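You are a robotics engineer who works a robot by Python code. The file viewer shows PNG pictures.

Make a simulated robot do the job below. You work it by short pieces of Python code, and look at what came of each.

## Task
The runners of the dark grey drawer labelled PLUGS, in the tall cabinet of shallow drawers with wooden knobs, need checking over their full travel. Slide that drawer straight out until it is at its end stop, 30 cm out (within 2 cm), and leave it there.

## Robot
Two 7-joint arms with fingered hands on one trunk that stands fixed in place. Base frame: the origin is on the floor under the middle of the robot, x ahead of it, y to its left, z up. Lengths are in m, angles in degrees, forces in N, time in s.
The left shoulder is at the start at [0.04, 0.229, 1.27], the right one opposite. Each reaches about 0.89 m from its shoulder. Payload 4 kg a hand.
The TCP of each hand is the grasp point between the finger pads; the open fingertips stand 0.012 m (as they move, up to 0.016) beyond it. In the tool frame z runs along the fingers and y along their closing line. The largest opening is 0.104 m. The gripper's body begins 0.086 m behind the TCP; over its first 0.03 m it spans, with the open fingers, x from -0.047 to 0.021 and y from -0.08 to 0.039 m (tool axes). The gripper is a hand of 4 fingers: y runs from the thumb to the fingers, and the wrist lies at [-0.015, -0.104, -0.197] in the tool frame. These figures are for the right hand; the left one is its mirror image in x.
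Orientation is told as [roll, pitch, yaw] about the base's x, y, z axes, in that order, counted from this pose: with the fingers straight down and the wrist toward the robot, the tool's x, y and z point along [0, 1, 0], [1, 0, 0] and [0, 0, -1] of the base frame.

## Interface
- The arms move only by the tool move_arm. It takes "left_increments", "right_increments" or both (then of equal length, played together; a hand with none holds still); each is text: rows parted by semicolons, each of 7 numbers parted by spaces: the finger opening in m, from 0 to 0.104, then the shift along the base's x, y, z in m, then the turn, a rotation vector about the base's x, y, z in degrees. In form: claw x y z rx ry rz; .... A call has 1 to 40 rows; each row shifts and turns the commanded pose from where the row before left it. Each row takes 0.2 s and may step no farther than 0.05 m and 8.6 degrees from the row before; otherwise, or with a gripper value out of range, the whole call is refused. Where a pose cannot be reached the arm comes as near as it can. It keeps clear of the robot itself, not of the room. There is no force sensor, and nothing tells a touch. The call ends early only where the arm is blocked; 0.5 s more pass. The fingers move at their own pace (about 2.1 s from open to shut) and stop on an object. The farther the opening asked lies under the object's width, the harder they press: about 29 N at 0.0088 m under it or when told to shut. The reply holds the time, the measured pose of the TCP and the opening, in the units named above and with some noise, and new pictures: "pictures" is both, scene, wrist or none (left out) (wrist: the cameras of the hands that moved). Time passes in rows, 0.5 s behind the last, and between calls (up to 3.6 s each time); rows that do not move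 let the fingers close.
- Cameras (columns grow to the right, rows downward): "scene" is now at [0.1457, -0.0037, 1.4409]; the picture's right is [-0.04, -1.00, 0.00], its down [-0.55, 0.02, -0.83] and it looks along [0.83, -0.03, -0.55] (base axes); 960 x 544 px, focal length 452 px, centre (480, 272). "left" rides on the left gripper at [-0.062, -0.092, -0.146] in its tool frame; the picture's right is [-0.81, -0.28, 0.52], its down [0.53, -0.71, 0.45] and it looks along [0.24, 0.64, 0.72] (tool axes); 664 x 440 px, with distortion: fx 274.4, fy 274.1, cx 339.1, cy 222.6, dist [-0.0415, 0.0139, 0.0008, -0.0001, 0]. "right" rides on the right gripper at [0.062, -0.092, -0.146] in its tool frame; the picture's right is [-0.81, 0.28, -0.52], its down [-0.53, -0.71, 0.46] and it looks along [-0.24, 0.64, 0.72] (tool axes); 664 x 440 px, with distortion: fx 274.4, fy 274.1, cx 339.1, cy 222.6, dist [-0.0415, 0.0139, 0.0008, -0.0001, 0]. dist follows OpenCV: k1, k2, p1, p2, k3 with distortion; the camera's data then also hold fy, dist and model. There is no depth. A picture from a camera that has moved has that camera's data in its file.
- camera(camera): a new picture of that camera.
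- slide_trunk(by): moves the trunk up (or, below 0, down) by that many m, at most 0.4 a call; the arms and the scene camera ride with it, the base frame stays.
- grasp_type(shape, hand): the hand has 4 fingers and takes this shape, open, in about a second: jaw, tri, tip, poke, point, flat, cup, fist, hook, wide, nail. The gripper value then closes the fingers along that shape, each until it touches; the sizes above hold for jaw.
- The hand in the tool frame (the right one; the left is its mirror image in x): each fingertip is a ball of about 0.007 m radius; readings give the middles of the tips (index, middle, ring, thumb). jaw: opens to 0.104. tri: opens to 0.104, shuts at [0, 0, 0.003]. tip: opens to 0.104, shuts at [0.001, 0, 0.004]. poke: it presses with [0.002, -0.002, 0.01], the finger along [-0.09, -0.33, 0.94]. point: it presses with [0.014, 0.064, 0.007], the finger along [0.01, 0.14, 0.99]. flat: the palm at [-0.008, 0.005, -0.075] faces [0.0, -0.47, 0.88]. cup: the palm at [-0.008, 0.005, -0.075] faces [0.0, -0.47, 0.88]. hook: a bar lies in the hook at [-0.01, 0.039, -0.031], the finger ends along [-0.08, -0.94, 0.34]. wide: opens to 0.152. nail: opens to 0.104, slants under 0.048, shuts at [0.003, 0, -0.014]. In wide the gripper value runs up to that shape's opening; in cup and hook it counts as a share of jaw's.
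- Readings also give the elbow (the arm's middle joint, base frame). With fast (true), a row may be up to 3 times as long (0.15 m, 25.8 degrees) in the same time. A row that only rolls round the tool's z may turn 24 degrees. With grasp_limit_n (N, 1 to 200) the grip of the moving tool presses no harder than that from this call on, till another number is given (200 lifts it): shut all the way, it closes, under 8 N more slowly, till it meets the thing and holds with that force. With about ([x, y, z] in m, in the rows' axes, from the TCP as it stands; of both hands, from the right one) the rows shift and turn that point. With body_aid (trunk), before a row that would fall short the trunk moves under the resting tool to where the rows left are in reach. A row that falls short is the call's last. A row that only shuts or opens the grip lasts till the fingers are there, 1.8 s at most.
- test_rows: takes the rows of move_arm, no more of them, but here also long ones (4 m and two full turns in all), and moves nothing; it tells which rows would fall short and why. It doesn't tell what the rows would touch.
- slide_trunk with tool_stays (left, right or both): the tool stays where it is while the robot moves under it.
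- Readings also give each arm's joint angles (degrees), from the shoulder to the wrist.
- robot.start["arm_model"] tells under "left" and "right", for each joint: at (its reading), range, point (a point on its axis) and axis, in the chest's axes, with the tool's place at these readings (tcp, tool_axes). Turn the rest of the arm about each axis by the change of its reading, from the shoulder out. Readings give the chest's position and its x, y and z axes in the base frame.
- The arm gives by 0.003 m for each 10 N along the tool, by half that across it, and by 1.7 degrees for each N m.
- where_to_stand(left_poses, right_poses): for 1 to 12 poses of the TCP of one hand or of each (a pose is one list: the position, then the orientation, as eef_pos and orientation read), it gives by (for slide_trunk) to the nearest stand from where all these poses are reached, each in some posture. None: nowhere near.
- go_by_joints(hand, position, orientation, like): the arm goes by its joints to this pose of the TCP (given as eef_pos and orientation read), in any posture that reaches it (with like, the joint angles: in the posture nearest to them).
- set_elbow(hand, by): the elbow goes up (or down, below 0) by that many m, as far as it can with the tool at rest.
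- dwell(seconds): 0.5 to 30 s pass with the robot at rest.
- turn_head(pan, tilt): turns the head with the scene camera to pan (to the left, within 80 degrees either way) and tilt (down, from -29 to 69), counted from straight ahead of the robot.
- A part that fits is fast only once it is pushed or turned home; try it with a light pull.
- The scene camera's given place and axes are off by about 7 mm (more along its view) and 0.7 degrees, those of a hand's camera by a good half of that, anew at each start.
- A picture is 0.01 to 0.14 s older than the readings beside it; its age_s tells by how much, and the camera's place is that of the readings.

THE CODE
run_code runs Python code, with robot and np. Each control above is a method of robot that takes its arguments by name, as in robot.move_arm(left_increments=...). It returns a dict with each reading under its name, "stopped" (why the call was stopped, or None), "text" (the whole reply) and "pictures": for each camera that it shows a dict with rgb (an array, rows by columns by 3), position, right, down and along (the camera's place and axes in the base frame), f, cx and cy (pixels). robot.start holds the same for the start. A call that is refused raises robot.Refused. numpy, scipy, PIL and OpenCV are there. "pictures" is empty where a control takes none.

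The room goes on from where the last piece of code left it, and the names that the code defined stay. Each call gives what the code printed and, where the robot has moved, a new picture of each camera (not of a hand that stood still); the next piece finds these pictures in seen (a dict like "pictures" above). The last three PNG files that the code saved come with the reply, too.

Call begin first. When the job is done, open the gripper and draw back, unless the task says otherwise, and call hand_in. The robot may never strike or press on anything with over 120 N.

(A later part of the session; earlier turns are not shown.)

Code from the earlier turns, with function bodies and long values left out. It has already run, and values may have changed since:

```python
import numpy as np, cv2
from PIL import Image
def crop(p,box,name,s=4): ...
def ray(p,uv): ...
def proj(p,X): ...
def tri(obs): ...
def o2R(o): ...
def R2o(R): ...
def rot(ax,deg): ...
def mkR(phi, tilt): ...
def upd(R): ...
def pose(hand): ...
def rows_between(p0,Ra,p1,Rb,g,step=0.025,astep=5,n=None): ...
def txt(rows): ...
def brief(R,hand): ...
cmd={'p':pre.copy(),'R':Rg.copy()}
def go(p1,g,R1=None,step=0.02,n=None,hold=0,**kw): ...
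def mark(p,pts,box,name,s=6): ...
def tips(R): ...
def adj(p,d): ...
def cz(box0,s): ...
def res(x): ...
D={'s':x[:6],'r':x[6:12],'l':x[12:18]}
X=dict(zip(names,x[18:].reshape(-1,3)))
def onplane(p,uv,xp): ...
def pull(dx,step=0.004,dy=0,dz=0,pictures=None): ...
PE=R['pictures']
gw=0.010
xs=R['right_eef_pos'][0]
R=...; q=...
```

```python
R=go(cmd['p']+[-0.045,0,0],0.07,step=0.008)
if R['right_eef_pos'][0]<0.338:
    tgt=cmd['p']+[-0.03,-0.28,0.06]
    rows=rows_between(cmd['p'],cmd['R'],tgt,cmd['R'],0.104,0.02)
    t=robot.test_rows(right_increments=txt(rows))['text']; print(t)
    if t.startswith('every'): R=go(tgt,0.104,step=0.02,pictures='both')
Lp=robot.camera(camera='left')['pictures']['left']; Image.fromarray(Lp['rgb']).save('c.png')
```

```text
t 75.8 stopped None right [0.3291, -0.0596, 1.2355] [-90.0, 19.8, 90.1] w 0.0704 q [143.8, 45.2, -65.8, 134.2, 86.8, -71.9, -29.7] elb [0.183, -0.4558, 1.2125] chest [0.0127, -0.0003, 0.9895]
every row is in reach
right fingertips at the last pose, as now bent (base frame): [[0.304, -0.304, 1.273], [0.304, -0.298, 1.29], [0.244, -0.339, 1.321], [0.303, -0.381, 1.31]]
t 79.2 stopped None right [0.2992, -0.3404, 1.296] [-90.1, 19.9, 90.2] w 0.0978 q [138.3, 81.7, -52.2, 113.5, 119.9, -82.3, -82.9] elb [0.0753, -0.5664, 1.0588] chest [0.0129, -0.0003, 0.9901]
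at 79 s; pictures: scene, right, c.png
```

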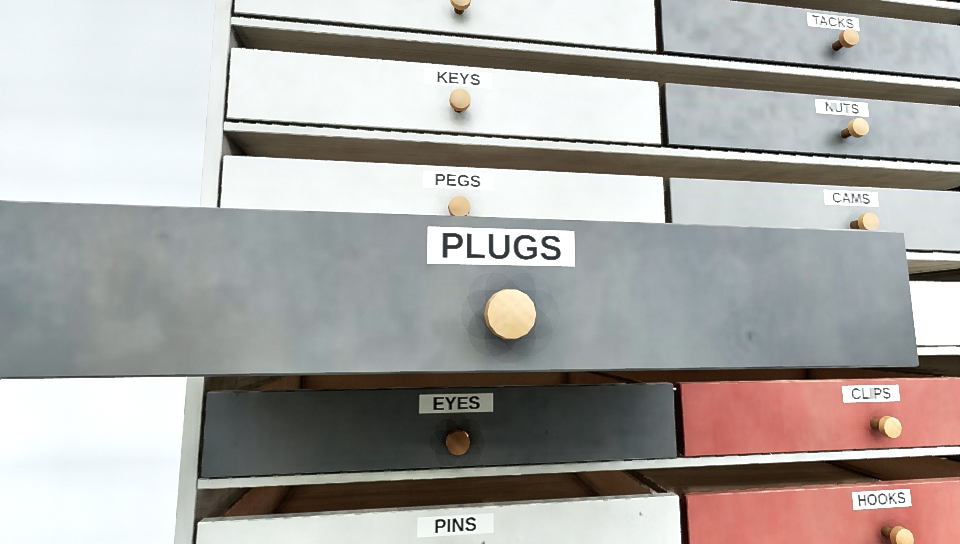

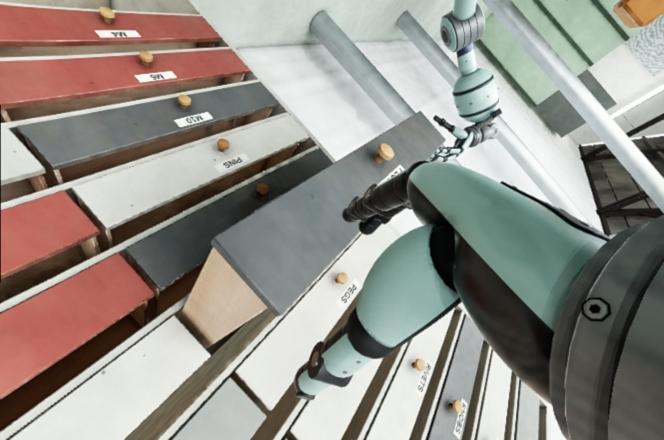

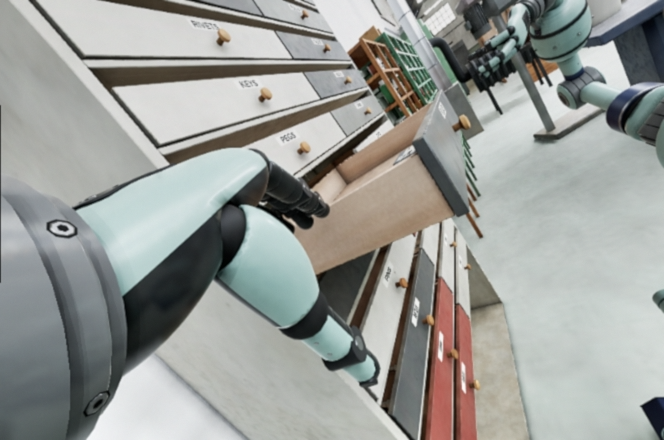

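```python
PG=dict(seen); LG=Lp
kf,rs=tri([(adj(PG['scene'],D['s']),(511,313)),(adj(PG['right'],D['r']),(386.5,151)),(adj(LG,D['l']),(465.5,121.5))]); print('knob',kf,rs,'travel',X['k']-kf)
p,Rl=pose('left')
rows=rows_between(p,Rl,p+[-0.04,0.05,0.12],o2R([0,-45,-70]),0.104,0.02)
t=robot.test_rows(left_increments=txt(rows))['text'];print(t)
if t.startswith('every'): R=upd(robot.move_arm(left_increments=txt(rows))); brief(R,'left')
R=upd(robot.dwell(seconds=4))
s2=robot.camera(camera='scene')['pictures']['scene']
def label(p):
    g=p['rgb'][215:285,410:600].min(2)>215
    ys,xs=np.where(g); return xs.min()+410,xs.max()+410
print(label(PG['scene']),label(s2))
for nm,uv in (('TL',(427,225.5)),('BL',(427,263.5)),('BR',(575,266.5)),('TR',(574.5,230))):
    print(nm,proj(adj(PG['scene'],D['s']),X[nm]+[-0.3,0,0]),uv)
```

```text
knob [ 0.3711 -0.0617  1.2354] [array([-0.3, -0.9]), array([-0.4, -0.4]), array([-0.1, -0.2])] travel [0.298  0.0015 0.0009]
left hand would fall short: row 5, 6, 7 (row 5: joint 6 at its end (1 is at the shoulder); short by 0.009 m and 1.0 degrees; the last pose is in reach with the trunk moved by 0.15 m; with body_aid the robot looks for a place from which the rows are in reach)
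left fingertips at the last pose, as now bent (base frame): [[0.428, 0.377, 1.429], [0.445, 0.382, 1.429], [0.46, 0.389, 1.433], [0.405, 0.457, 1.347]]
(np.int64(427), np.int64(599)) (np.int64(427), np.int64(599))
TL [425.0075 223.3383] (427, 225.5)
BL [424.3556 261.1372] (427, 263.5)
BR [572.199  264.1296] (575, 266.5)
TR [572.0223 227.8255] (574.5, 230)
at 86 s; pictures: scene
```

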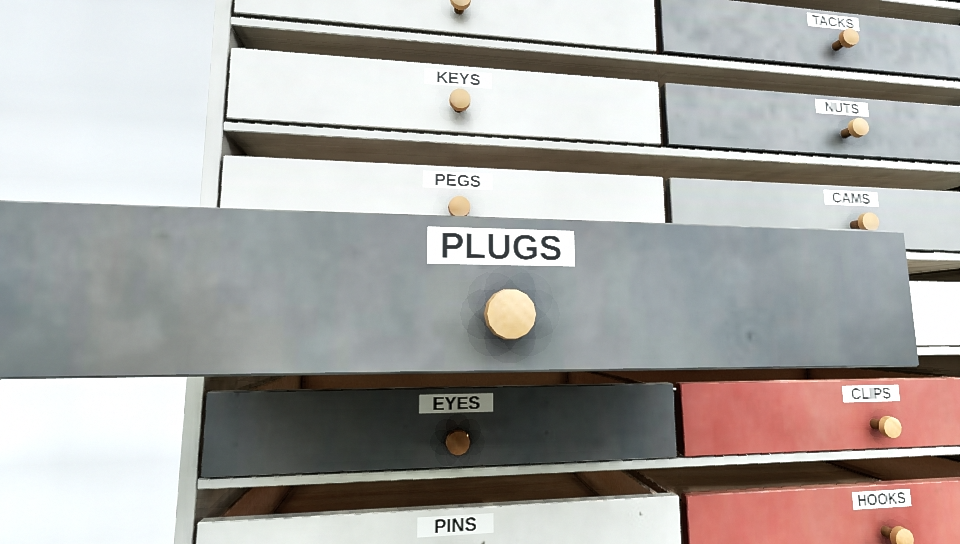

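```python
p,Rl=pose('left')
rows=rows_between(p,Rl,p+[-0.06,0.07,0.03],o2R([0,-42,-65]),0.104,0.02)
t=robot.test_rows(left_increments=txt(rows))['text'];print(t)
if t.startswith('every'): R=upd(robot.move_arm(left_increments=txt(rows))); brief(R,'left')
R=upd(robot.turn_head(pan=-8,tilt=45)); Image.fromarray(R['pictures']['scene']['rgb']).save('floor.png')
R=upd(robot.turn_head(pan=-8,tilt=-8)); brief(R,'right')
```

```text
every row is in reach
left fingertips at the last pose, as now bent (base frame): [[0.413, 0.396, 1.337], [0.429, 0.402, 1.337], [0.443, 0.411, 1.341], [0.381, 0.478, 1.259]]
t 89.3 stopped None left [0.4006, 0.4423, 1.3003] [-0.4, -42.1, -64.4] w 0.1035 q [117.6, 56.3, -28.2, 49.9, 119.7, -110.5, -24.9] elb [0.2058, 0.5068, 1.1084] chest [0.013, -0.0005, 0.9901]
t 93.2 stopped None right [0.2991, -0.3399, 1.296] [-90.2, 19.9, 90.1] w 0.0978 q [138.3, 81.6, -52.2, 113.6, 119.8, -82.3, -82.8] elb [0.0753, -0.5664, 1.0588] chest [0.0128, -0.0003, 0.9901]
at 93 s; pictures: scene, left, floor.png
```

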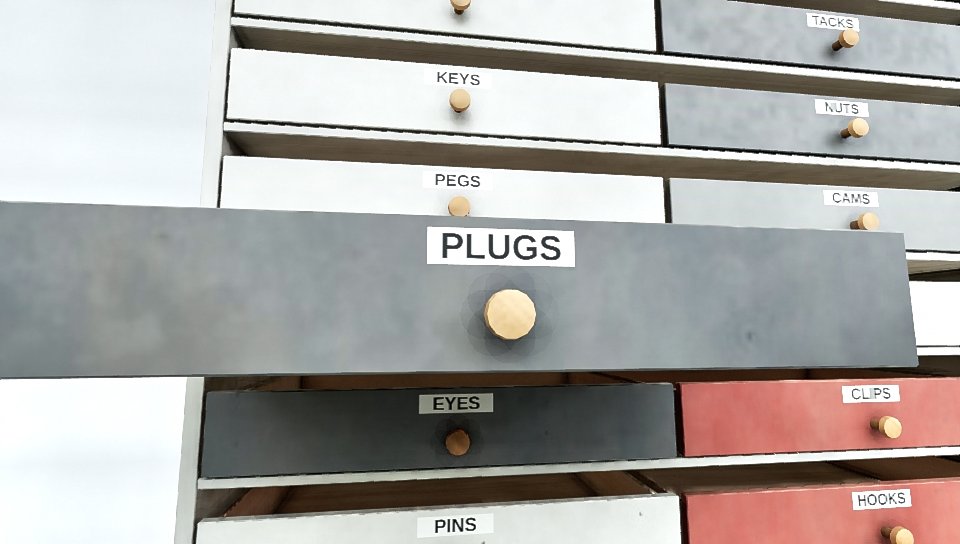

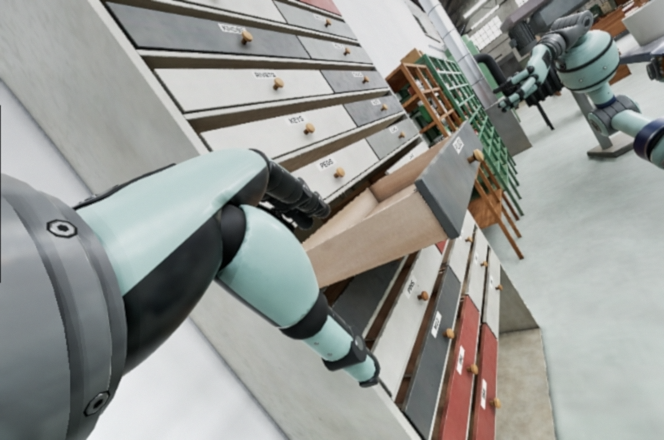

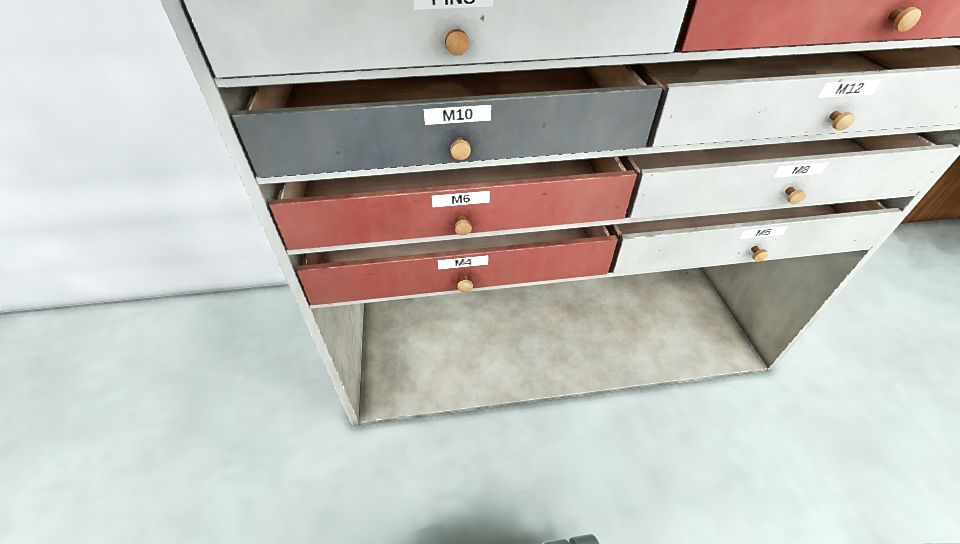

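Request:
hand_in()

```text
Handed in.
```

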